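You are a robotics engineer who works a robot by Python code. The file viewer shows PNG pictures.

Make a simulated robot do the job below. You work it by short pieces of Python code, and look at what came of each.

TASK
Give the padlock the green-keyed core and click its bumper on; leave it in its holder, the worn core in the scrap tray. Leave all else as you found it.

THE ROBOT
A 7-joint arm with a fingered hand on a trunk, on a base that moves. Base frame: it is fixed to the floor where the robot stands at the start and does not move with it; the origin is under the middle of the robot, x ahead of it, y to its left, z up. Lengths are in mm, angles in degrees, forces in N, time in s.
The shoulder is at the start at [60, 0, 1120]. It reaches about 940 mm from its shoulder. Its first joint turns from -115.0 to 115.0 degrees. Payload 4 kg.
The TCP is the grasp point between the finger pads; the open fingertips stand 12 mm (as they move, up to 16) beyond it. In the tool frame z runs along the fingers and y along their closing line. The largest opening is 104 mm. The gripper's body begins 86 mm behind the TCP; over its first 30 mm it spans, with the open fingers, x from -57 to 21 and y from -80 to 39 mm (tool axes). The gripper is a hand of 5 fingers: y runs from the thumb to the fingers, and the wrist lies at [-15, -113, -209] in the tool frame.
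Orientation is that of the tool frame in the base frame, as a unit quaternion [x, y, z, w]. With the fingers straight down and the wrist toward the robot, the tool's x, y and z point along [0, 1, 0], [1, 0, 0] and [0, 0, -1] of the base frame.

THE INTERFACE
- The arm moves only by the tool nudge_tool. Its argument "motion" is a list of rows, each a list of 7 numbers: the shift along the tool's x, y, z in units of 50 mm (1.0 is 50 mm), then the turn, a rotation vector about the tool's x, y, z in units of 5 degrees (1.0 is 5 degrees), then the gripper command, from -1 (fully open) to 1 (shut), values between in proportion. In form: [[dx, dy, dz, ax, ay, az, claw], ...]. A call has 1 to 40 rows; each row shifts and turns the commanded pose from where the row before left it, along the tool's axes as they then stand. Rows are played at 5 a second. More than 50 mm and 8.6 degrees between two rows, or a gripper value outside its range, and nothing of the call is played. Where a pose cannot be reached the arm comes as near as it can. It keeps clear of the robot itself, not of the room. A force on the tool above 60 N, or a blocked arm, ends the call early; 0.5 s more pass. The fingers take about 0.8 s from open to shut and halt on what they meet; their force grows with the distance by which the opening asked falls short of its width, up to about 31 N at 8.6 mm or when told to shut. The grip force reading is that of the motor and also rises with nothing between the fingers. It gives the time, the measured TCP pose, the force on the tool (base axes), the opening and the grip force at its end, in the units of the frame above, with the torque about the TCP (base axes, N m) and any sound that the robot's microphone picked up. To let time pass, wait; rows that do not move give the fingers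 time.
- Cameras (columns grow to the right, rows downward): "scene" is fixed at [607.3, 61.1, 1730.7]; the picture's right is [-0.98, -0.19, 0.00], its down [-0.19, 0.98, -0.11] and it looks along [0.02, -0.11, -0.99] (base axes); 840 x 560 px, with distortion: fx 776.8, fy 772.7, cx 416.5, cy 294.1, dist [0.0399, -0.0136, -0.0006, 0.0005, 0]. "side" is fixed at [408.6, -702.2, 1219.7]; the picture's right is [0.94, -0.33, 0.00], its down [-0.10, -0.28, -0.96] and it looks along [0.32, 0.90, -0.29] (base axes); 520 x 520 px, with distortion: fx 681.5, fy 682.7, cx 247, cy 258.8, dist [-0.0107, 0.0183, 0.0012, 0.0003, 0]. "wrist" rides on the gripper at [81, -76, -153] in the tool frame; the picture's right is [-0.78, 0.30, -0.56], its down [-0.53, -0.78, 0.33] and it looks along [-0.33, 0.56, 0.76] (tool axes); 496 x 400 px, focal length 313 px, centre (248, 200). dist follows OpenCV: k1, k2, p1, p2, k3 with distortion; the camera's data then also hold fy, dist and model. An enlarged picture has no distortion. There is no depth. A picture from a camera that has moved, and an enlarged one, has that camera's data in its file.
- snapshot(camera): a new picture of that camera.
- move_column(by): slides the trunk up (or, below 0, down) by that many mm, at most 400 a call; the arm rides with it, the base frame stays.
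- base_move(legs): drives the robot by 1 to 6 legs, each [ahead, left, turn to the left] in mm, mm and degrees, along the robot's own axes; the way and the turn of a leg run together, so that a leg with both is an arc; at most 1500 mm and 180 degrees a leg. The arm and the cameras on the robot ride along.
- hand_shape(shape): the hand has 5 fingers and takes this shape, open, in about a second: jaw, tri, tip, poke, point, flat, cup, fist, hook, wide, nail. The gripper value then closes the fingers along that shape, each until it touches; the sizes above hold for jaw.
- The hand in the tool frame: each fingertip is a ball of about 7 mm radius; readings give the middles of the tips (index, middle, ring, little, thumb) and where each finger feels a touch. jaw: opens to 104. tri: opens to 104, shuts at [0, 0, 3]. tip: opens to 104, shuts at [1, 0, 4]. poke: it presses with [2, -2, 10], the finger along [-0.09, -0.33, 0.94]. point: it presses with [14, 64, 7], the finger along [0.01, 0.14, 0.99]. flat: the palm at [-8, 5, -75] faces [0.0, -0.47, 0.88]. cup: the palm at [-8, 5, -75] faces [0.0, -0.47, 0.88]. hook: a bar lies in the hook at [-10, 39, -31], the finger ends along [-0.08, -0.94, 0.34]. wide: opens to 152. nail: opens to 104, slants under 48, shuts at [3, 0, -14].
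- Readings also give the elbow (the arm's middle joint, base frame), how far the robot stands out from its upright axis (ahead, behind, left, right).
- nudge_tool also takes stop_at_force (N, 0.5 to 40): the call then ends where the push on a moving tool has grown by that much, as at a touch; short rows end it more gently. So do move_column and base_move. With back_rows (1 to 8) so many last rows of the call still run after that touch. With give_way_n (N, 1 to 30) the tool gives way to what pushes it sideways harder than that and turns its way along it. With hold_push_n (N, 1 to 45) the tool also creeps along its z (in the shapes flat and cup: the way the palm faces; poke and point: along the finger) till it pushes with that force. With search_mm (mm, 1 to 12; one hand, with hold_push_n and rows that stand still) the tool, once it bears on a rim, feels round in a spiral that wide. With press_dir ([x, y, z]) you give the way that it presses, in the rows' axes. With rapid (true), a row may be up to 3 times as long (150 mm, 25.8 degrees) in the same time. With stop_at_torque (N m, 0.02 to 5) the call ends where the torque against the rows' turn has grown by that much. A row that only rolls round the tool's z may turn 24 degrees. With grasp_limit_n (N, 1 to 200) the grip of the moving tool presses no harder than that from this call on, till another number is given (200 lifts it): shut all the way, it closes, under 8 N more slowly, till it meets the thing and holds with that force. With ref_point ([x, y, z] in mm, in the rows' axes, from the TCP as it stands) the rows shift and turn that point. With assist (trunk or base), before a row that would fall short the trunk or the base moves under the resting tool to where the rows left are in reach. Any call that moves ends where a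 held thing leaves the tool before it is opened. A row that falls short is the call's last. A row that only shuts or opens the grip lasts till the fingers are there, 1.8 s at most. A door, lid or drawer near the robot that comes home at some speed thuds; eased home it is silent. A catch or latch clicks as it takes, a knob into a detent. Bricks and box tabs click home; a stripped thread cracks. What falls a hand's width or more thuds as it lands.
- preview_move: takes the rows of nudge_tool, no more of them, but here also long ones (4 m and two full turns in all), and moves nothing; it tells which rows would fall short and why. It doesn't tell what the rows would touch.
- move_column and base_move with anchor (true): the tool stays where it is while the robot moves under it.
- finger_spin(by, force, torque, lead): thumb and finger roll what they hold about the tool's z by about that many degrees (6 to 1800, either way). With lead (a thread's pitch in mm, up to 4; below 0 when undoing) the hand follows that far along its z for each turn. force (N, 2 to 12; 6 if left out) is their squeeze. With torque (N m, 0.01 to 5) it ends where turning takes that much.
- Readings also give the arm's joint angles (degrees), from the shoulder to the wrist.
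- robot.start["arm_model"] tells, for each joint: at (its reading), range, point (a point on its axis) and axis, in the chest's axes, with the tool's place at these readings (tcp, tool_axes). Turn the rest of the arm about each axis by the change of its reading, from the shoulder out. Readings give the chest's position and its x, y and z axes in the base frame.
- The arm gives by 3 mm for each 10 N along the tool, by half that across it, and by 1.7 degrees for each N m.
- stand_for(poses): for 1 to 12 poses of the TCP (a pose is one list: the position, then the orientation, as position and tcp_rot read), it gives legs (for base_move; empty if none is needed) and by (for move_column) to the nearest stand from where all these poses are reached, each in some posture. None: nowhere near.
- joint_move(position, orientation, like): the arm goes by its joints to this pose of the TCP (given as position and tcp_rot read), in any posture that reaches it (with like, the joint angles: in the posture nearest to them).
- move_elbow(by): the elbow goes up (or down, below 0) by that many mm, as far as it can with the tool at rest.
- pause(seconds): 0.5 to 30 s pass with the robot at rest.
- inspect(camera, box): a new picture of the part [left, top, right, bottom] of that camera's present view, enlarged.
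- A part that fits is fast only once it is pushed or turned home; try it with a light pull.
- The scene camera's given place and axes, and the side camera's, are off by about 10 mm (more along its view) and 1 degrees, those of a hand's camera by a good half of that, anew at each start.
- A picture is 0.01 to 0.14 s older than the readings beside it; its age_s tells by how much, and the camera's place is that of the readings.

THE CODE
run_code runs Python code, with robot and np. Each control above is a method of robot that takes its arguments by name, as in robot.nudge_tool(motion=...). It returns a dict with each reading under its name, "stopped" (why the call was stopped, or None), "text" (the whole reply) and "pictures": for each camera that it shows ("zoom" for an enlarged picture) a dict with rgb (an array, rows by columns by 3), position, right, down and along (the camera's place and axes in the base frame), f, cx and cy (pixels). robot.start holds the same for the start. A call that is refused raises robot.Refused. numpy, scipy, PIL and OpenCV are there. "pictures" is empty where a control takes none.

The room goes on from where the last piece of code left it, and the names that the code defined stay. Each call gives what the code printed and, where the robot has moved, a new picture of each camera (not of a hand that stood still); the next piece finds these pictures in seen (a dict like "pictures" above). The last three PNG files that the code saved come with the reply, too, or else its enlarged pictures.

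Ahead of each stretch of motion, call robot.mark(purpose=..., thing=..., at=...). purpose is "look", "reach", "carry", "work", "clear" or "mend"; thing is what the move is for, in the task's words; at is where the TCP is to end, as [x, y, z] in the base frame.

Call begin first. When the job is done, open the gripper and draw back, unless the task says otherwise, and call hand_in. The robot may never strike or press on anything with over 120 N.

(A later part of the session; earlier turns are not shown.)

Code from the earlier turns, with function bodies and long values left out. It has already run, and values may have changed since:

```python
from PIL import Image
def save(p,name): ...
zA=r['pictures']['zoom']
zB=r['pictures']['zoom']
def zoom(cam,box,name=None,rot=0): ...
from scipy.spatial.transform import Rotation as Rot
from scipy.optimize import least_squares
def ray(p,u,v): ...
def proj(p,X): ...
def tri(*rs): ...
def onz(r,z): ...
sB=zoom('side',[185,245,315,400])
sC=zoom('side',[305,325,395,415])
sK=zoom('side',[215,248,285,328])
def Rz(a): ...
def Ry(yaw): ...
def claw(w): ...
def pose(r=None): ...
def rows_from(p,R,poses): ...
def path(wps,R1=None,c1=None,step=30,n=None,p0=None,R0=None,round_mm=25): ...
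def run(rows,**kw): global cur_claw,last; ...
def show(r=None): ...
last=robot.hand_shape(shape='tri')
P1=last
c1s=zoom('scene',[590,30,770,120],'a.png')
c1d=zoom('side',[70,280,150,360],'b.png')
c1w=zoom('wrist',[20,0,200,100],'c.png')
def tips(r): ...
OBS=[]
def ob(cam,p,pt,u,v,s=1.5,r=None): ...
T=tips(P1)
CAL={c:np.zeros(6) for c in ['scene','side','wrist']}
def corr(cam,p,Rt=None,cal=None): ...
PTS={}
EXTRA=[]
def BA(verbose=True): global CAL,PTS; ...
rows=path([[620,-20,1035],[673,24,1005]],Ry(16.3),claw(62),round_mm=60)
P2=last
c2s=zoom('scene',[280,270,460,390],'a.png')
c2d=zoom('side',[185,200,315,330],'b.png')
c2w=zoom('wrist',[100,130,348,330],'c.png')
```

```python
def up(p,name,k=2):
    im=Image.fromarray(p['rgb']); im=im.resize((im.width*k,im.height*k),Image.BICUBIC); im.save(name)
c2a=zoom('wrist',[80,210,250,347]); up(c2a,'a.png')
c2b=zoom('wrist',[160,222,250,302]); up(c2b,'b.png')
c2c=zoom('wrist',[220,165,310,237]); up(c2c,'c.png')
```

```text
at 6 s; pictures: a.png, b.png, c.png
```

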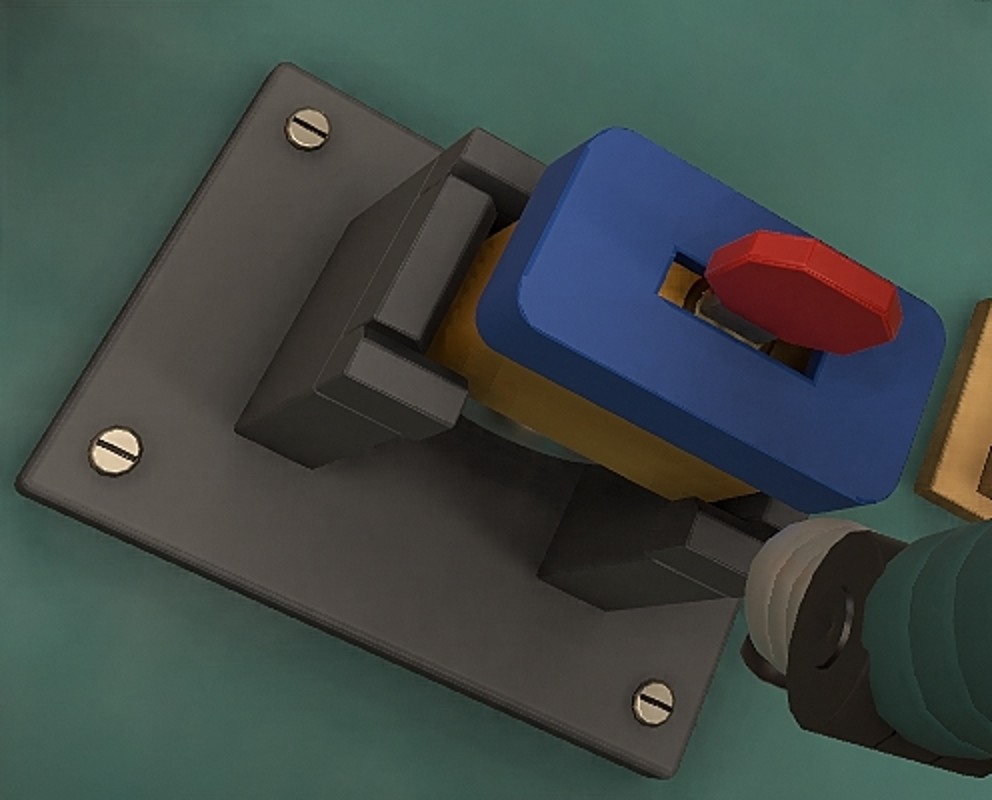

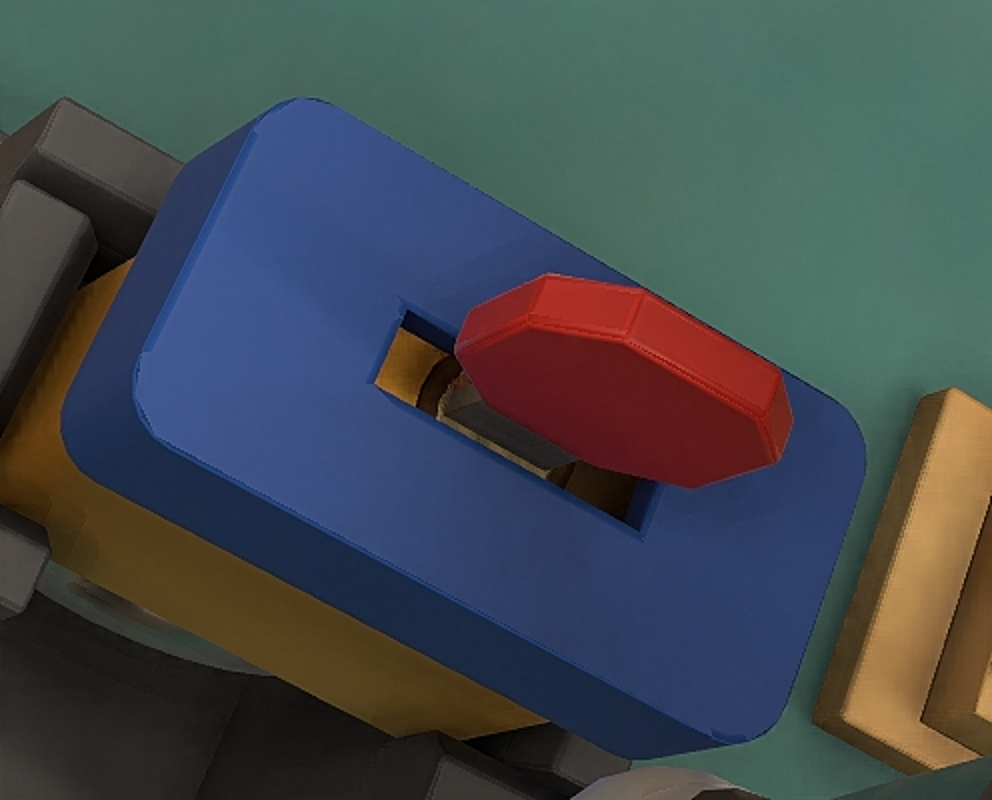

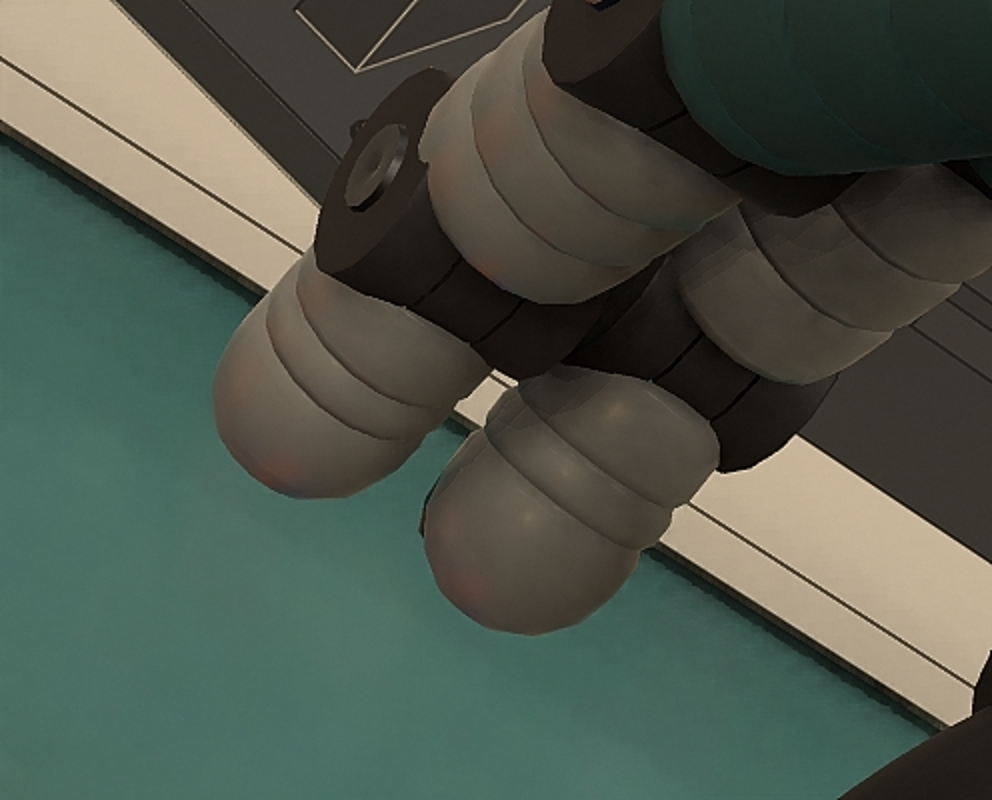

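```python
def ob2(cam,p,pt,u,v,s,r=None,k=2): ob(cam,p,pt,(u+.5)/k-.5,(v+.5)/k-.5,s,r)
ob('scene',zA,'sFL',327,497,1)
ob2('wrist',c2a,'sFL',308,128,1,P2); ob2('wrist',c2a,'sNL',116,450,1,P2); ob2('wrist',c2a,'sNR',654,703,1,P2)
ob2('wrist',c2b,'slotNL',369,383,2,P2); ob2('wrist',c2b,'slotNR',642,538,2,P2); ob2('wrist',c2b,'slotFL',403,301,2,P2)
ob('scene',zA,'slotFL',386,316,2); ob('side',sK,'slotFL',233,180,3)
ob2('wrist',c2b,'redtop',705,352,3,P2)
T=tips(P2)
ob2('wrist',c2c,T[0],316,396,4,P2); ob2('wrist',c2c,T[1],531,529,4,P2)
ob('side',c2d,T[0],339,137,3); ob('side',c2d,T[1],376,148,3); ob('side',c2d,T[4],142,184,3)
BA()
for a,b in [('sNL','sNR'),('sNR','sFR'),('sNL','sFL'),('sFL','sFR'),('slotNL','slotNR'),('slotNL','slotFL'),('bNL','bNR'),('bNR','bFR')]:
    d=PTS[b]-PTS[a]; print(a,b,np.linalg.norm(d).round(2),np.degrees(np.arctan2(d[1],d[0])).round(2))
print('holder centre',np.mean([PTS[k] for k in ['sNL','sNR','sFL','sFR']],0),'slot centre',(PTS['slotFL']+PTS['slotNR'])/2)
```

```text
scene [-5.31 -8.23  2.5   0.65 -0.09 -0.34]
side [10.98  2.65 -0.09 -0.18  0.51  0.1 ]
wrist [ -0.5   -7.54 -11.2    0.37   0.39  -0.17]
bFR [ 780.65 -102.23  860.04] +- [0.99 0.82 1.08]
bNL [731.54 -62.05 860.07] +- [0.89 0.78 1.  ]
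bNR [ 746.08 -112.05  860.04] +- [0.93 0.81 1.02]
globe [757.83 -88.58 879.86] +- [0.88 0.73 0.98]
gtop [754.35 -76.05 912.49] +- [0.8  0.72 0.93]
redtop [672.96  24.17 981.98] +- [0.57 0.54 0.7 ]
sFL [687.65  81.16 851.58] +- [0.87 0.62 2.1 ]
sFR [715.66 -14.72 851.42] +- [0.8  0.62 0.75]
sNL [630.15  64.29 851.32] +- [0.68 0.59 0.76]
sNR [658.18 -31.63 851.37] +- [0.71 0.61 0.74]
slotFL [672.87  37.53 953.67] +- [0.57 0.47 0.74]
slotNL [666.38  35.52 953.77] +- [0.53 0.47 0.63]
slotNR [672.78  11.47 954.25] +- [0.52 0.48 0.6 ]
sNL sNR 99.94 -73.71
sNR sFR 59.92 16.39
sNL sFL 59.93 16.34
sFL sFR 99.89 -73.72
slotNL slotNR 24.89 -75.1
slotNL slotFL 6.8 17.17
bNL bNR 52.07 -73.79
bNR bFR 35.95 15.85
holder centre [672.91  24.78 851.42] slot centre [672.83  24.5  953.96]
at 6 s; pictures: none, as the robot has not moved
```

```python
YAW=16.3; RY=Ry(YAW); C=np.array([672.9,24.6,0]); ez=np.array([0,0,1.])
robot.mark(purpose='reach',thing='bumper',at=[672.9,24.6,950.5])
rows=path([C+ez*950.5],RY,claw(44),step=18)
run(rows); show(); print(last['fingertips'])
P3=last
c3d=zoom('side',[200,230,300,330],'a.png'); c3w=zoom('wrist',[160,160,340,305]); up(c3w,'b.png')
```

```text
pos [671.9  26.6 950.6] yaw 16.10 zaxis [  0.05   0.25 -57.3 ] F [-0.6, -0.4, 0.5] M [-0.03, 0.0, -0.01] w 43.7 g 0.0 stopped None
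[[8.8, 29.2, 3.1], [-8.9, 28.4, 3.8], [-25.4, -7.4, -54.7], [-36.0, -7.6, -62.2], [0.0, -29.4, 2.9]]
at 7 s; pictures: scene, wrist, side, a.png, b.png
```

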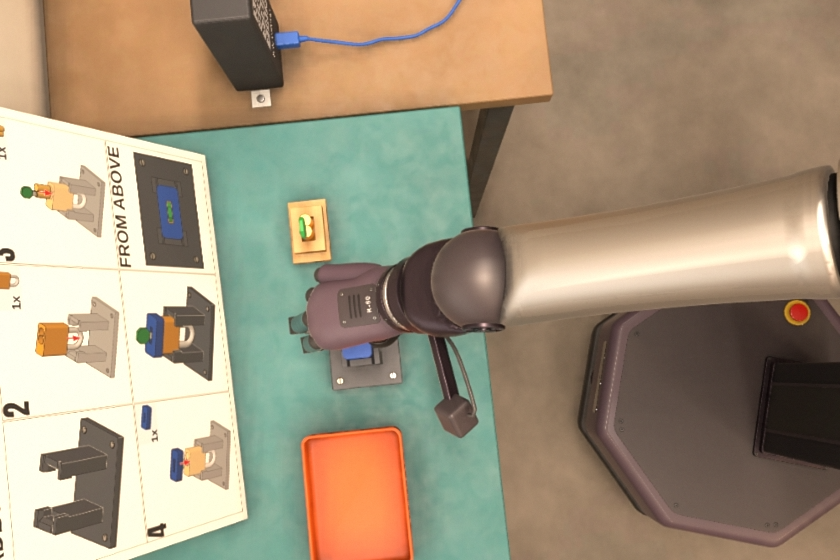

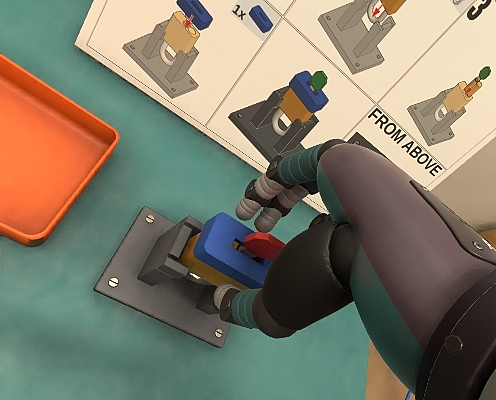

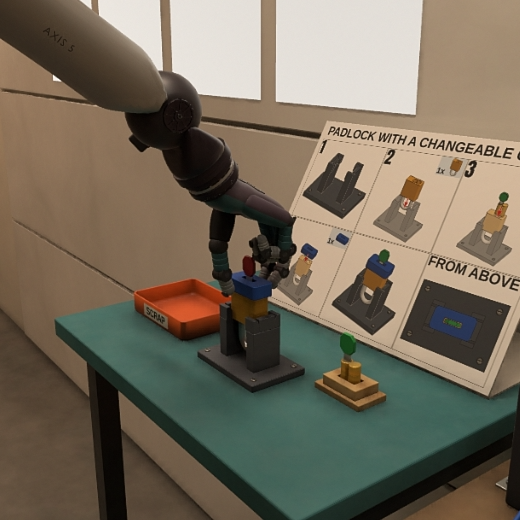

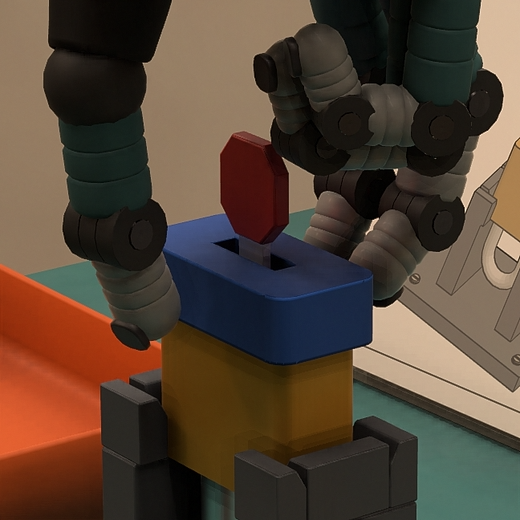

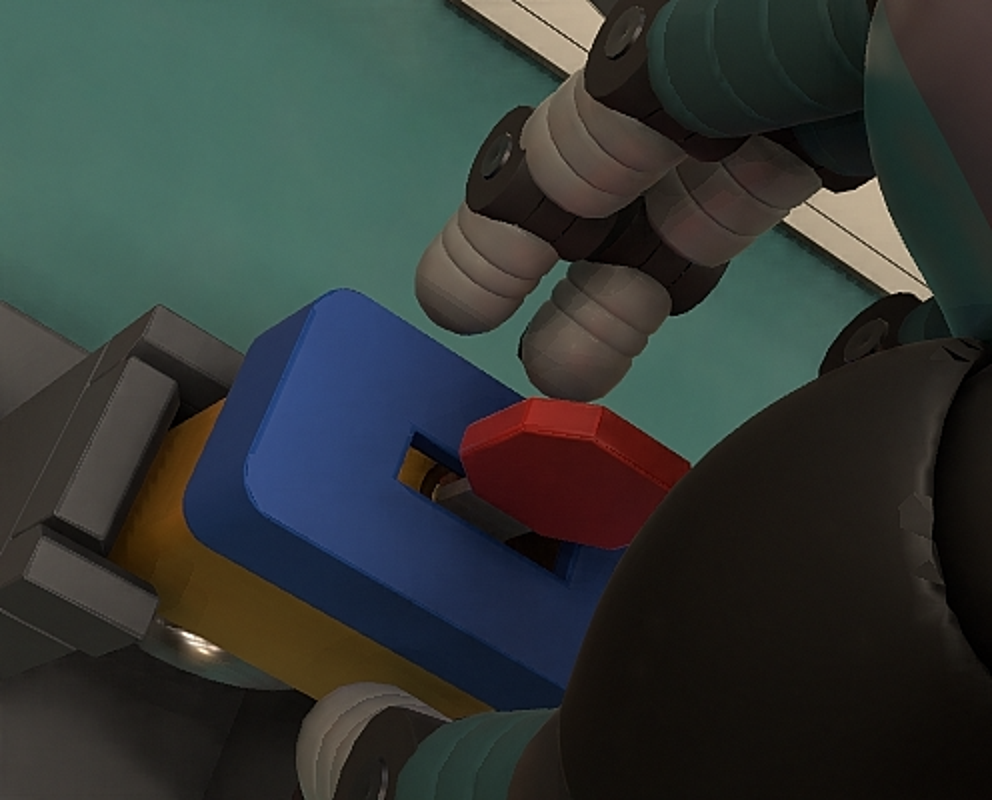

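```python
c3a=zoom('wrist',[85,200,265,345]); up(c3a,'a.png')
T=tips(P3)
for k in ['sFL','sNL','sNR']: print(k,proj(corr('wrist',c3a,pose()[1]),PTS[k])*2+.5)
for k in ['slotFL','slotNL','slotNR','redtop']: print(k,proj(corr('wrist',c3w,pose()[1]),PTS[k])*2+.5)
for X in T: print(proj(corr('wrist',c3w,pose()[1]),X)*2+.5, proj(corr('side',c3d),X))
print(P3['text'])
```

```text
sFL [361.56  94.58]
sNL [160.85 438.8 ]
sNR [736.94 720.32]
slotFL [411.54 410.26]
slotNL [393.04 461.76]
slotNR [565.64 570.34]
redtop [643.34 433.23]
[461.38 258.54] [326.5  243.57]
[564.87 338.55] [369.17 267.22]
[960.39 566.17] [285.48  67.56]
[1101.3   607.81] [313.56  45.39]
[357.03 732.42] [141.06 303.86]
clock: 7.0
position: [671.9, 26.6, 950.6]
tcp_rot: [0.601, 0.799, 0.002, -0.001]
force: [-0.6, -0.4, 0.5]
moment: [-0.03, 0.0, -0.01]
width: 43.7
grasp_force: 0.0
shape: tri
fingertips: [[8.8, 29.2, 3.1], [-8.9, 28.4, 3.8], [-25.4, -7.4, -54.7], [-36.0, -7.6, -62.2], [0.0, -29.4, 2.9]]
joint angles: [21.3, 45.1, 27.7, 87.2, -18.7, 16.5, -6.9]
elbow: [290.7, -89.9, 1364.8]
joints allow a turn about the tool's z of: [150.0, -110.0]
trunk travel left (down, up): [-700.0, 290.0]
robot x, y, heading: [-1.7, 0.7, 0.1]
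stands out: [739.0, 276.0, 276.0, 276.0]
chest position: [1.8, -0.0, 1119.1]
chest axes: [[1.0, 0.0, -0.0018], [0.0, 1.0, -0.0004], [0.0018, 0.0004, 1.0]]
at 7 s; pictures: a.png
```

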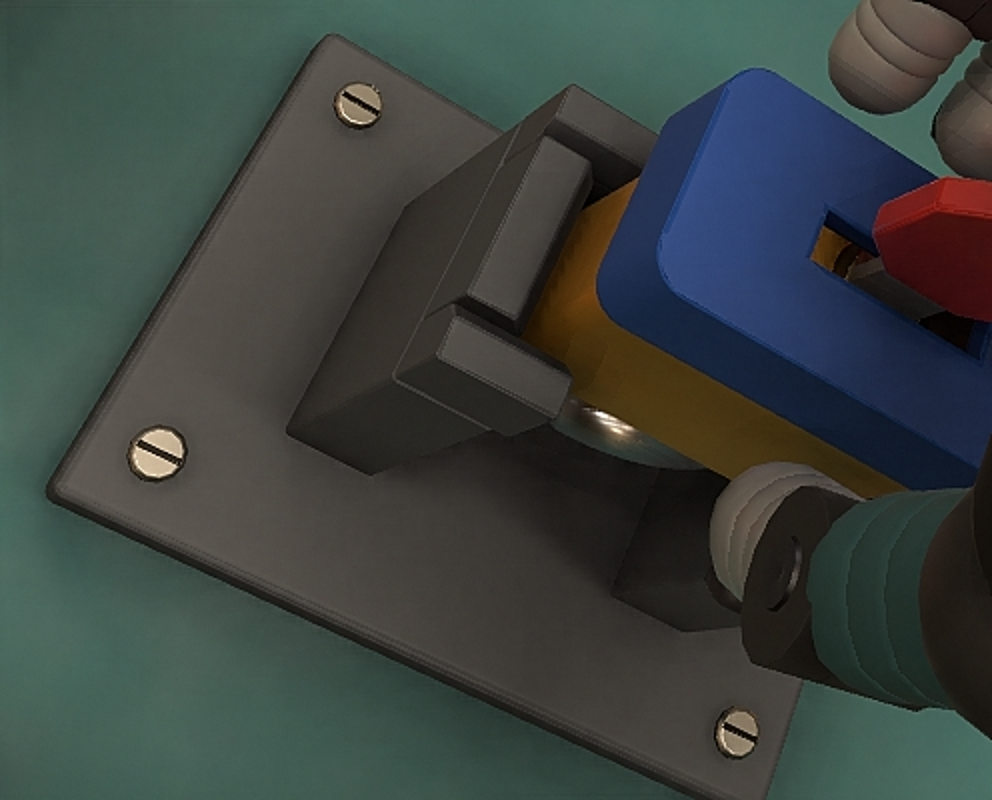

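```python
for r,c in [(P1,c1w),(P2,c2a),(P2,c2c),(P3,c3a),(P3,c3w)]:
    p,R=pose(r); print(R.T@(c['position']-p),np.round(R.T@c['along'],4).tolist(),np.round(R.T@c['right'],4).tolist(),c['f'],c['cx'],c['cy'],c['age_s'])
w=robot.snapshot(camera='wrist'); print(w['text']); print({k:v for k,v in w['pictures']['wrist'].items() if k!='rgb'})
c3a2=zoom('wrist',[85,200,265,345]); print(np.abs(c3a2['rgb'].astype(int)-c3a['rgb']).mean())
```

```text
[  79.18  -77.62 -153.1 ] [-0.3326, 0.5562, 0.7617] [-0.7772, 0.2957, -0.5554] 862.8 628.3 551.1 0.045
[  82.43  -75.95 -153.76] [-0.3357, 0.5551, 0.761] [-0.7765, 0.2942, -0.5571] 913.6 490.2 -29.0 0.039
[  82.43  -75.95 -153.76] [-0.3357, 0.5551, 0.761] [-0.7765, 0.2942, -0.5571] 1725.6 154.3 194.5 0.039
[  79.7   -77.52 -153.24] [-0.3341, 0.5574, 0.7601] [-0.775, 0.2966, -0.5581] 862.8 449.2 0.2 0.026
[  79.7   -77.52 -153.24] [-0.3341, 0.5574, 0.7601] [-0.775, 0.2966, -0.5581] 862.8 242.5 110.4 0.026
taken
{'position': array([ 575.2,   81. , 1104. ]), 'right': array([ 0.5 , -0.66,  0.56]), 'down': array([-0.6 , -0.73, -0.34]), 'along': array([ 0.63, -0.16, -0.76]), 'f': 313.1, 'cx': 248.0, 'cy': 200.0, 'age_s': 0.026}
7.160208333333333
at 7 s; pictures: 040_zoom.png
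```

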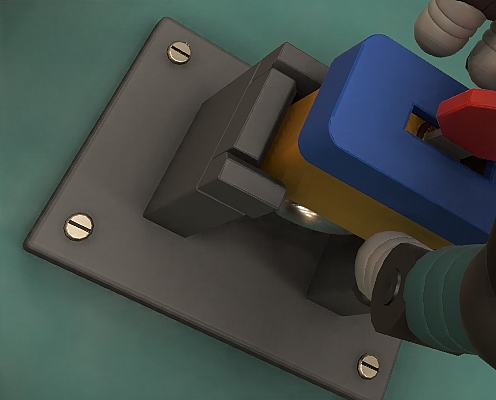

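```python
WP=np.array([80.5,-77,-153.3]); wa=np.array([-0.334,0.5562,0.761]); wr=np.array([-0.7762,0.2955,-0.5569]); wa/=np.linalg.norm(wa); wr-=wa*(wa@wr); wr/=np.linalg.norm(wr); wd=np.cross(wa,wr)
def wfix(p,r):
    t,R=pose(r); q={k:v for k,v in p.items() if k!='rgb'}
    q['position']=t+R@WP; q['along']=R@wa; q['right']=R@wr; q['down']=R@wd; return q
POS={'P1':P1,'P2':P2,'P3':P3}
O2=[]
def pname(Rt):
    return min(POS,key=lambda k:np.abs(pose(POS[k])[1]-Rt).sum())
for i,(cam,p,pt,u,v,s,Rt) in enumerate(OBS):
    if isinstance(pt,str): O2.append((cam,p,pt,u,v,s,pname(Rt) if Rt is not None else None))
    else:
        k,j=min(((k,j) for k in POS for j in range(5)),key=lambda kj:np.linalg.norm(tips(POS[kj[0]])[kj[1]]-pt))
        O2.append((cam,p,j,u,v,s,k))
def o2(cam,p,pt,u,v,s,pn=None,k=1): O2.append((cam,{a:b for a,b in p.items() if a!='rgb'},pt,(u+.5)/k-.5,(v+.5)/k-.5,s,pn))
for n,uv in [('sFL',(358,105)),('sNL',(158,453)),('sNR',(737,733))]: o2('wrist',c3a,n,*uv,0.7,'P3',2)
for n,uv in [('slotFL',(413,424)),('slotNL',(394,478)),('slotNR',(570,586))]: o2('wrist',c3w,n,*uv,1.5,'P3',2)
o2('wrist',c3w,0,470,281,2,'P3',2); o2('wrist',c3w,1,576,345,2,'P3',2)
o2('side',c3d,4,146,309,4,'P3')
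DP={}
def wcam(p,pn,cal=None,dp=None):
    r=POS[pn] if isinstance(pn,str) else pn
    q=corr('wrist',wfix(p,r),pose(r)[1],cal)
    d=(dp if dp is not None else DP).get(pn) if isinstance(pn,str) else None
    if d is not None:
        t=pose(r)[0]; M=Rot.from_rotvec(d[3:],degrees=True).as_matrix()
        q['position']=t+d[:3]+M@(q['position']-t)
        for k in ['right','down','along']: q[k]=M@q[k]
    return q
def BA2(verbose=True):
    global CAL,PTS,DP
    names=sorted({o[2] for o in O2 if isinstance(o[2],str)}); pns=sorted({o[6] for o in O2 if o[6]})
    tk=sorted({(o[6],o[2]) for o in O2 if not isinstance(o[2],str)})
    X0=[]
    for n in names:
        rs=[ray(wcam(o[1],o[6]) if o[0]=='wrist' else corr(o[0],o[1]),o[3],o[4]) for o in O2 if o[2]==n]
        X0.append(PTS[n] if n in PTS else tri(*rs)[0] if len(rs)>1 else onz(rs[0],855))
    cams=['scene','side','wrist']; a=18+3*len(names); b=a+6*len(pns)
    def un(x): return {c:x[6*i:6*i+6] for i,c in enumerate(cams)},{n:x[18+3*i:21+3*i] for i,n in enumerate(names)},{n:x[a+6*i:a+6*i+6] for i,n in enumerate(pns)},{n:x[b+3*i:b+3*i+3] for i,n in enumerate(tk)}
    TP={k:tips(POS[k]) for k in pns}
    def f(x):
        cal,pts,dp,dt=un(x); r=[]
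        for cam,p,pt,u,v,s,pn in O2:
            X=pts[pt] if isinstance(pt,str) else TP[pn][pt]+dp[pn][:3]+dt[(pn,pt)]
            q=wcam(p,pn,cal,dp) if cam=='wrist' else corr(cam,p,None,cal)
            r+=list((proj(q,X)-[u,v])/s)
        for c in cams:
            k=0.6 if c=='wrist' else 1
            r+=list(cal[c][:3]/(7*k))+list(cal[c][3:]/(0.7*k))
        for n in pns: r+=list(dp[n][:3]/0.5)+list(dp[n][3:]/0.1)
        for n in tk: r+=list(dt[n]/0.5)
        for e in EXTRA: r+=list(np.atleast_1d(e(pts)))
        return np.array(r)
    s=least_squares(f,np.r_[np.concatenate([CAL[c] for c in cams]),np.concatenate(X0),np.zeros(6*len(pns)+3*len(tk))],loss='soft_l1',f_scale=2,max_nfev=25)
    CAL,PTS,DP,dt=un(s.x)
    if verbose:
        for c in cams: print(c,CAL[c])
        for n in DP: print(n,DP[n])
        C_=np.linalg.inv(s.jac.T@s.jac); sd=np.sqrt(np.diag(C_))
        for i,n in enumerate(names): print(n,PTS[n],'+-',sd[18+3*i:21+3*i])
        res=f(s.x)
        for i,o in enumerate(O2):
            if np.abs(res[2*i:2*i+2]).max()>1.5: print('res',i,o[0],o[2],o[6],res[2*i:2*i+2]*o[5])
        print('holder centre',np.mean([PTS[k] for k in ['sNL','sNR','sFL','sFR']],0),'slot centre',(PTS['slotFL']+PTS['slotNR'])/2)
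        d=PTS['sNL']-PTS['sNR']; print(np.linalg.norm(d),np.degrees(np.arctan2(d[1],d[0]))-90)
BA2()
```

```text
scene [-3.86 -7.25  1.86  0.61  0.04 -0.32]
side [10.94  3.43 -1.09 -0.08  0.53  0.1 ]
wrist [  0.59  -5.39 -10.77   0.56   0.33  -0.12]
P1 [-0.08  0.07  0.05  0.02 -0.02  0.02]
P2 [-0.35  0.7  -0.    0.03  0.1  -0.02]
P3 [ 0.41 -0.81 -0.05 -0.04 -0.05  0.01]
bFR [ 780.03 -101.66  860.32] +- [1.03 0.94 1.15]
bNL [730.96 -61.55 860.44] +- [0.92 0.88 1.07]
bNR [ 745.5  -111.49  860.33] +- [0.97 0.92 1.09]
globe [757.28 -87.95 880.08] +- [0.93 0.86 1.04]
gtop [753.86 -75.48 912.7 ] +- [0.86 0.85 0.99]
redtop [672.66  24.68 982.26] +- [0.67 0.69 0.77]
sFL [687.11  81.42 851.4 ] +- [0.88 0.76 1.52]
sFR [715.04 -14.31 851.92] +- [0.83 0.75 0.83]
sNL [629.67  64.52 851.87] +- [0.72 0.72 0.84]
sNR [657.64 -31.15 851.89] +- [0.73 0.7  0.82]
slotFL [672.55  37.98 954.06] +- [0.66 0.62 0.78]
slotNL [666.04  35.94 954.14] +- [0.62 0.62 0.69]
slotNR [672.47  11.94 954.62] +- [0.61 0.61 0.67]
holder centre [672.36  25.12 851.77] slot centre [672.51  24.96 954.34]
99.67382095704131 16.295284180893034
at 7 s; pictures: none, as the robot has not moved
```

```python
rows=[[-0.8/50,0,0,0,0,0,claw(34)],[0,0,0,0,0,0,1],[0,0,0,0,0,0,1],[0,0,0,0,0,0,1]]
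run(rows,grasp_limit_n=22); print(last['text'])
P4=last; POS['P4']=P4
c4d=zoom('side',[200,230,300,330],'a.png'); c4w=zoom('wrist',[160,160,340,305]); up(c4w,'b.png')
```

```text
clock: 9.1
position: [672.5, 23.8, 949.3]
tcp_rot: [0.601, 0.799, 0.003, 0.001]
force: [0.5, 0.8, -0.1]
mean force: [0.92, 0.25, 0.07]
moment: [0.0, -0.03, 0.03]
width: 23.5
grasp_force: 22.1
shape: tri
fingertips: [[9.2, 19.0, 3.3], [-8.6, 19.4, 4.1], [-24.1, -8.3, -62.7], [-35.4, -7.6, -67.8], [0.4, -19.4, 2.5]]
touch: [[7.8, 14.1, 2.8], [-9.7, 14.2, 4.3], -, -, [0.6, -15.1, 3.3]]
joint angles: [21.4, 45.1, 27.8, 87.1, -18.7, 16.5, -7.0]
elbow: [290.7, -89.9, 1364.8]
joints allow a turn about the tool's z of: [150.0, -110.0]
trunk travel left (down, up): [-700.0, 290.0]
robot x, y, heading: [-1.7, 0.7, 0.1]
stands out: [732.0, 276.0, 276.0, 276.0]
chest position: [2.0, 0.1, 1119.1]
chest axes: [[1.0, 0.0, -0.0019], [0.0, 1.0, -0.0004], [0.0019, 0.0004, 1.0]]
at 9 s; pictures: scene, wrist, side, a.png, b.png
```

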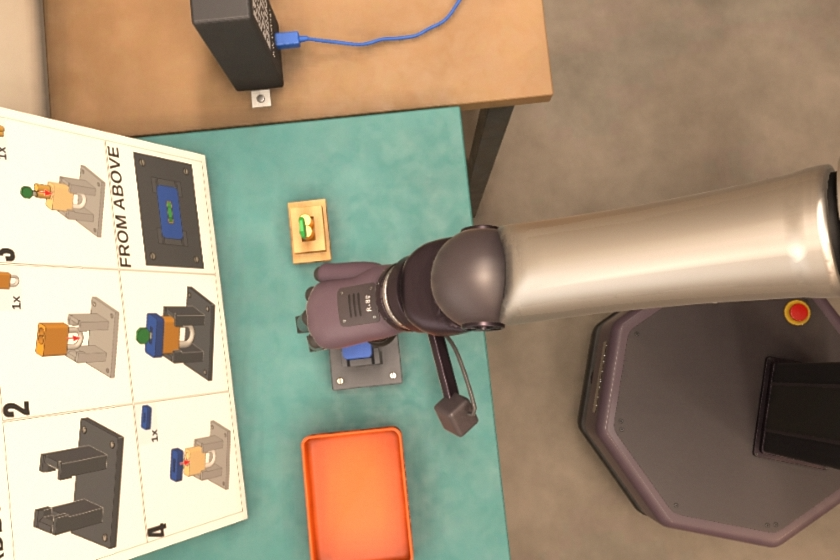

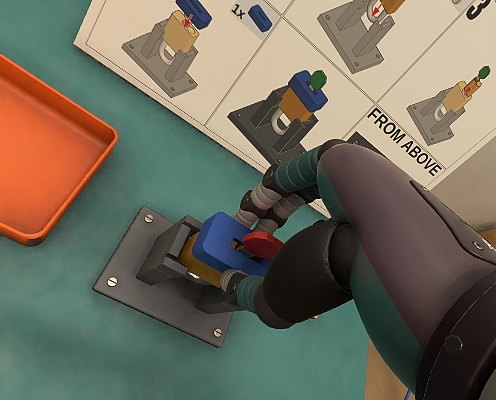

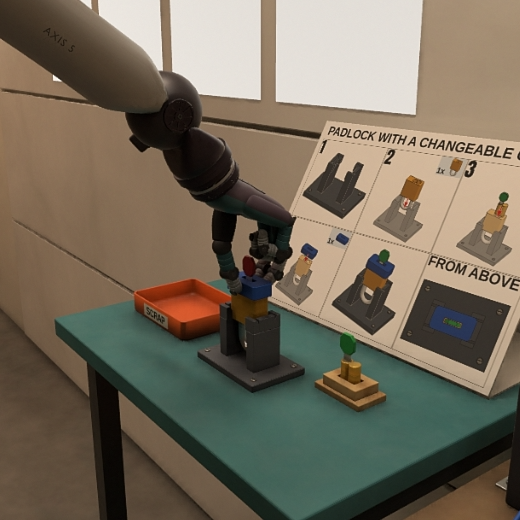

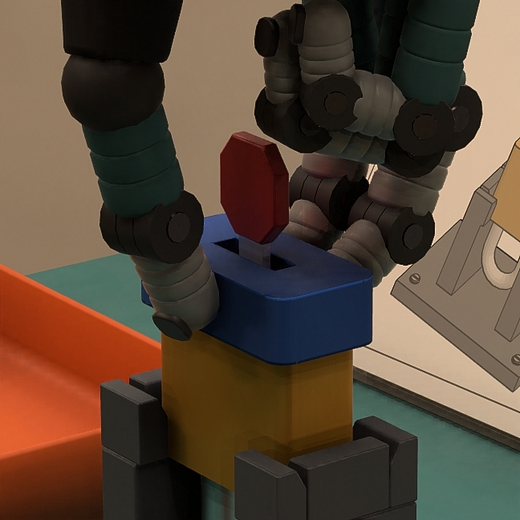

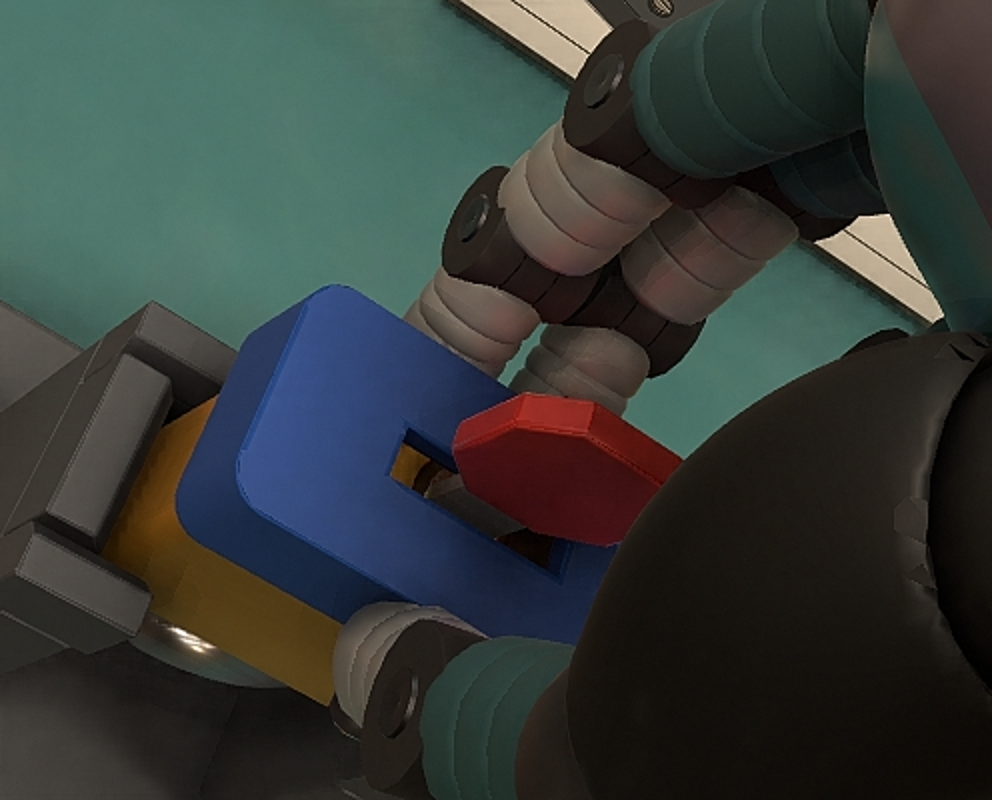

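```python
robot.mark(purpose='work',thing='bumper',at=[672.5,25,958])
rows=[[0,0,-1/50,0,0,0,1]]*8
run(rows,stop_at_force=25); print(last['text'])
c5d=zoom('side',[200,230,300,330],'a.png'); c5w=zoom('wrist',[160,160,340,305]); up(c5w,'b.png')
```

```text
clock: 11.2
position: [673.3, 23.6, 958.5]
tcp_rot: [0.601, 0.799, 0.003, 0.001]
force: [0.0, 0.0, -6.3]
moment: [0.0, -0.01, 0.01]
width: 23.0
grasp_force: 22.2
shape: tri
fingertips: [[9.2, 19.0, 3.3], [-8.0, 18.2, 3.1], [-25.0, -4.8, -65.9], [-37.2, -6.3, -70.8], [0.4, -19.4, 2.5]]
touch: [[8.6, 13.7, 2.9], [-9.9, 13.5, 3.8], -, -, [0.4, -15.0, 3.6]]
joint angles: [21.7, 44.3, 28.2, 87.0, -18.4, 17.5, -7.1]
elbow: [286.2, -90.2, 1369.5]
joints allow a turn about the tool's z of: [150.0, -110.0]
trunk travel left (down, up): [-700.0, 290.0]
robot x, y, heading: [-1.7, 0.7, 0.1]
stands out: [733.0, 276.0, 276.0, 276.0]
chest position: [2.3, -0.0, 1119.1]
chest axes: [[1.0, 0.0, -0.0022], [0.0, 1.0, -0.0004], [0.0022, 0.0004, 1.0]]
at 11 s; pictures: scene, wrist, side, a.png, b.png
```

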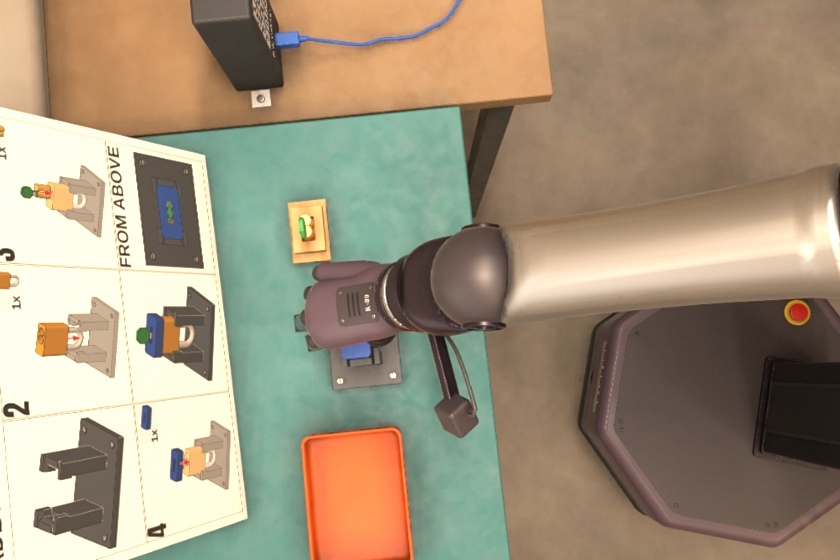

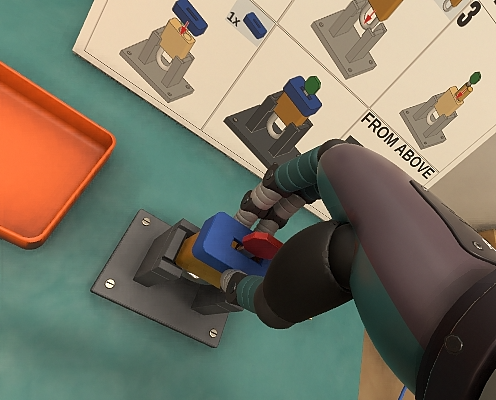

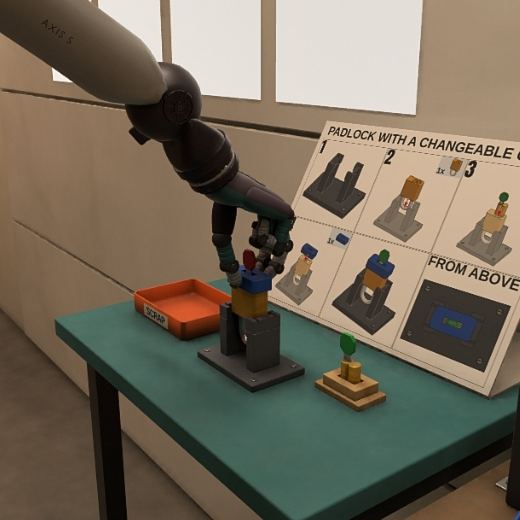

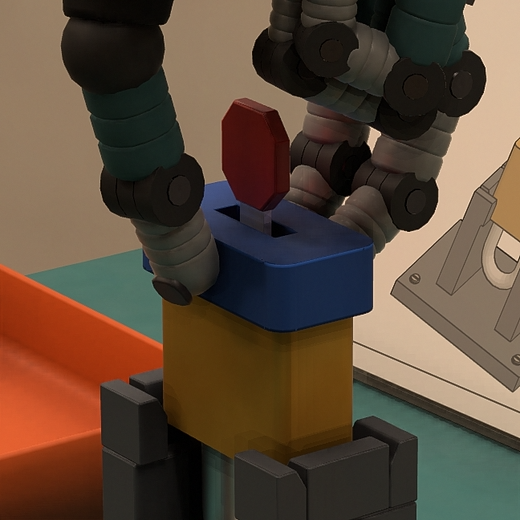

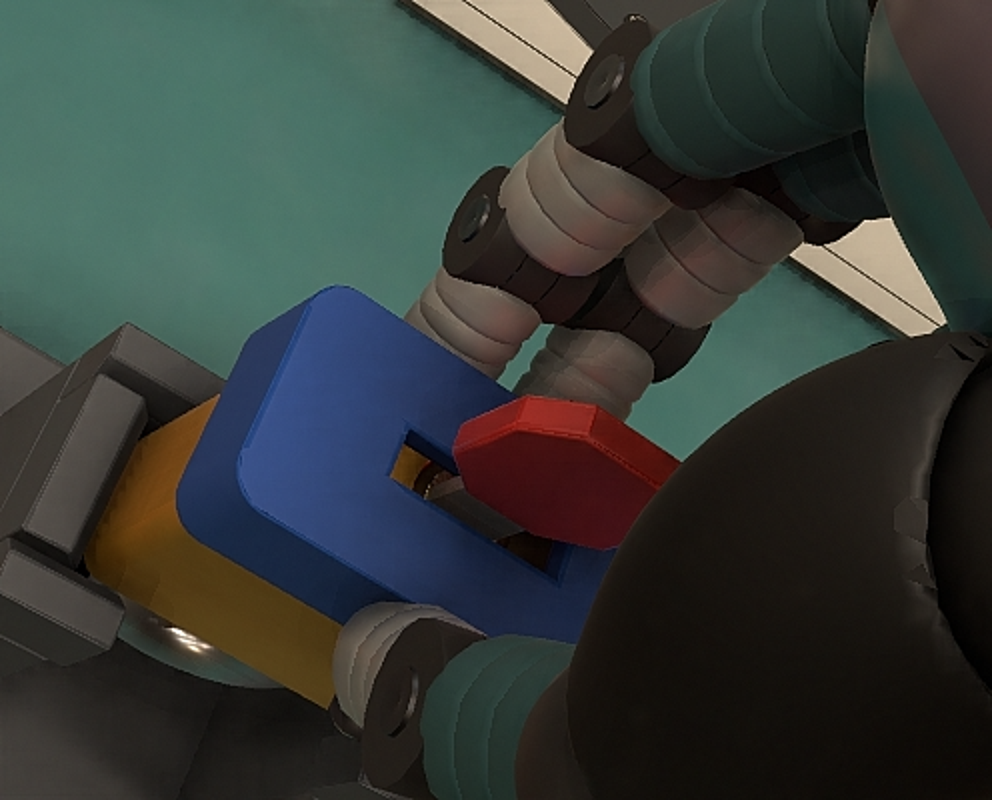

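```python
robot.mark(purpose='work',thing='bumper',at=[670,24.3,951])
rows=[[0,0,3.75/50,0,0,0,1]]*2+[[0,-0.3/50,0,-1/5,0,0,1]]*3+[[0,0,0,0,0,0,1]]*3
run(rows,ref_point=[0,0,38],stop_at_force=15); print(last['text'])
c6d=zoom('side',[200,230,300,330],'a.png'); c6w=zoom('wrist',[130,160,310,305]); up(c6w,'b.png')
```

```text
clock: 13.0
position: [671.0, 23.3, 951.4]
tcp_rot: [0.6, 0.799, 0.022, 0.017]
force: [1.0, -0.4, -4.0]
mean force: [0.38, -0.2, -3.63]
moment: [-0.01, 0.0, 0.0]
width: 22.4
grasp_force: 22.1
shape: tri
fingertips: [[8.3, 17.7, 4.4], [-8.8, 18.5, 4.7], [-25.0, -4.8, -65.9], [-37.2, -6.3, -70.8], [0.4, -19.4, 2.5]]
touch: [[9.3, 14.4, 3.6], [-8.1, 14.7, 4.3], -, -, [0.8, -14.4, 2.3]]
joint angles: [22.5, 44.2, 28.0, 90.1, -18.7, 11.8, -7.3]
elbow: [284.5, -93.8, 1369.5]
joints allow a turn about the tool's z of: [160.0, -120.0]
trunk travel left (down, up): [-700.0, 290.0]
robot x, y, heading: [-1.7, 0.7, 0.1]
stands out: [729.0, 276.0, 276.0, 276.0]
chest position: [2.3, -0.0, 1119.1]
chest axes: [[1.0, 0.0, -0.0022], [0.0, 1.0, -0.0003], [0.0022, 0.0003, 1.0]]
at 13 s; pictures: scene, wrist, side, a.png, b.png
```

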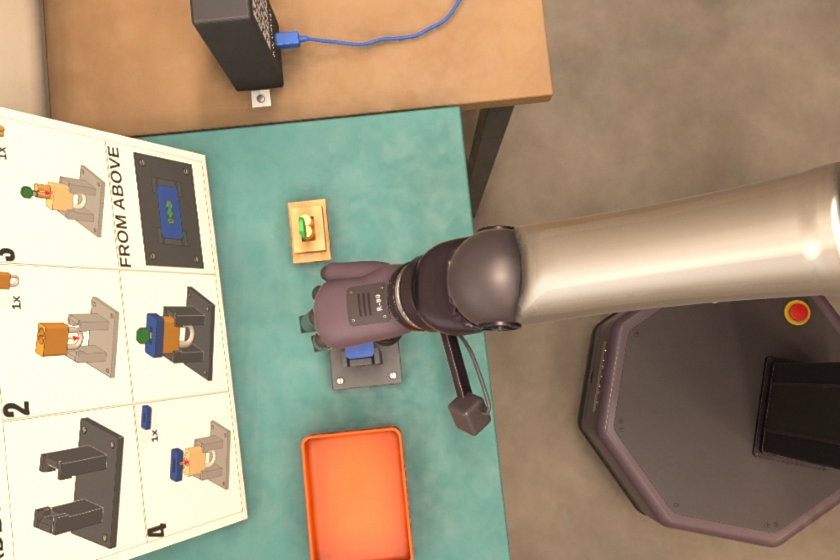

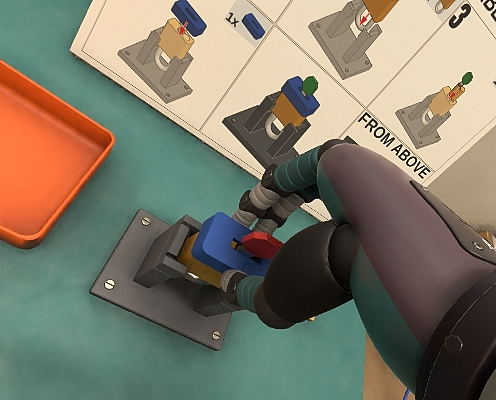

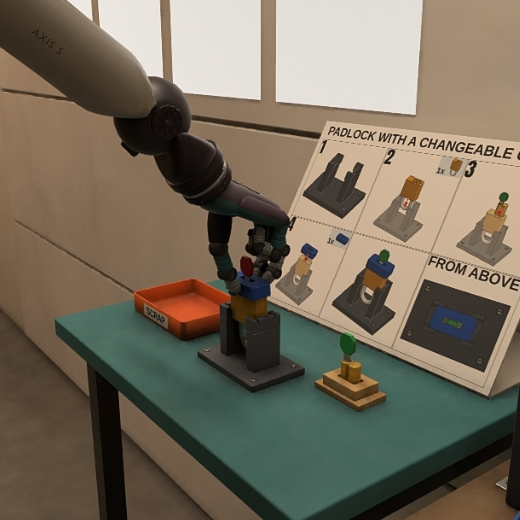

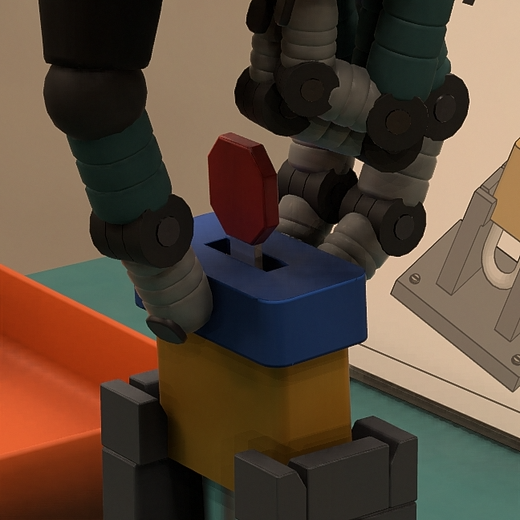

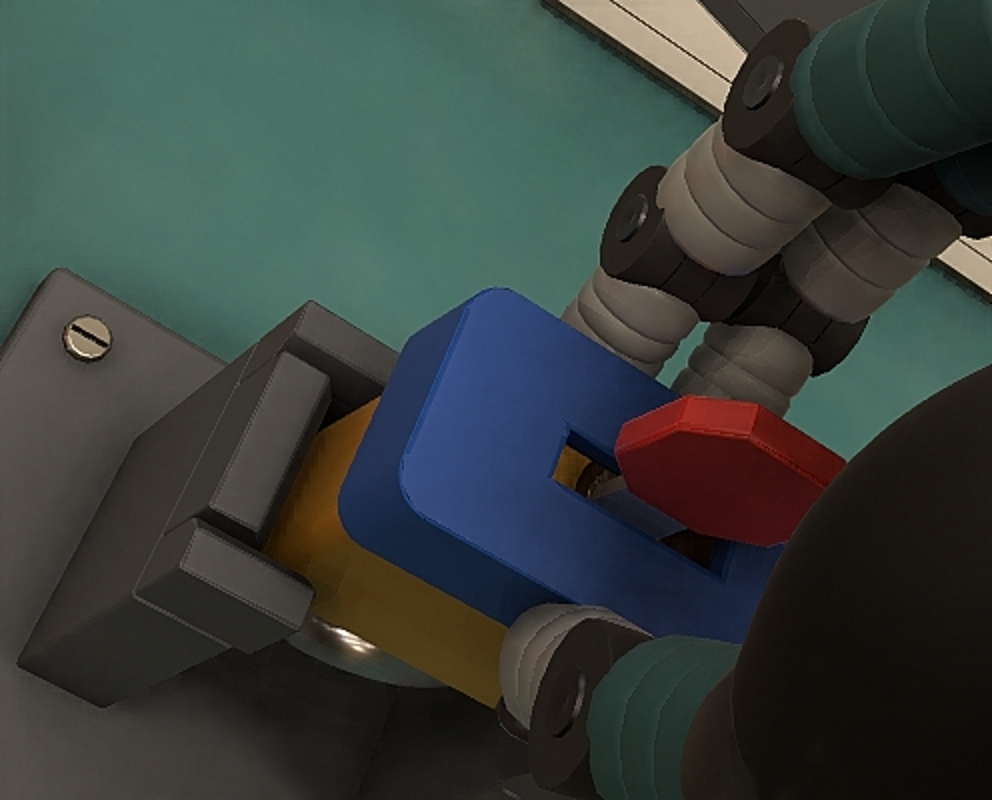

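```python
rows=[[0,-0.6/50,0,-0.5/5,0,0,1]]*4+[[0,0,0,0,0,0,1]]*3
run(rows,ref_point=[0,0,38],stop_at_force=8); print(last['text'])
c6d=zoom('side',[200,230,300,330],'a.png'); c6w=zoom('wrist',[130,160,310,305]); up(c6w,'b.png')
```

```text
clock: 14.6
position: [667.3, 23.6, 952.0]
tcp_rot: [0.601, 0.798, 0.035, 0.031]
force: [2.8, 0.0, 1.0]
mean force: [2.84, -0.41, 0.74]
moment: [0.02, -0.01, -0.07]
width: 22.4
grasp_force: 21.7
shape: tri
fingertips: [[8.9, 18.7, 4.9], [-8.8, 18.5, 4.7], [-25.0, -4.8, -65.9], [-37.2, -6.3, -70.8], [-0.9, -19.4, 3.5]]
touch: [[8.4, 13.8, 3.5], [-7.8, 14.7, 4.3], -, -, [-0.5, -15.1, 2.8]]
joint angles: [23.3, 43.3, 28.2, 92.6, -18.8, 8.0, -7.5]
elbow: [283.8, -94.0, 1375.2]
joints allow a turn about the tool's z of: [170.0, -130.0]
trunk travel left (down, up): [-700.0, 290.0]
robot x, y, heading: [-1.7, 0.7, 0.1]
stands out: [724.0, 276.0, 276.0, 276.0]
chest position: [2.1, -0.0, 1119.1]
chest axes: [[1.0, 0.0, -0.002], [0.0, 1.0, -0.0003], [0.002, 0.0003, 1.0]]
heard: pop
at 15 s; pictures: scene, wrist, side, a.png, b.png
```

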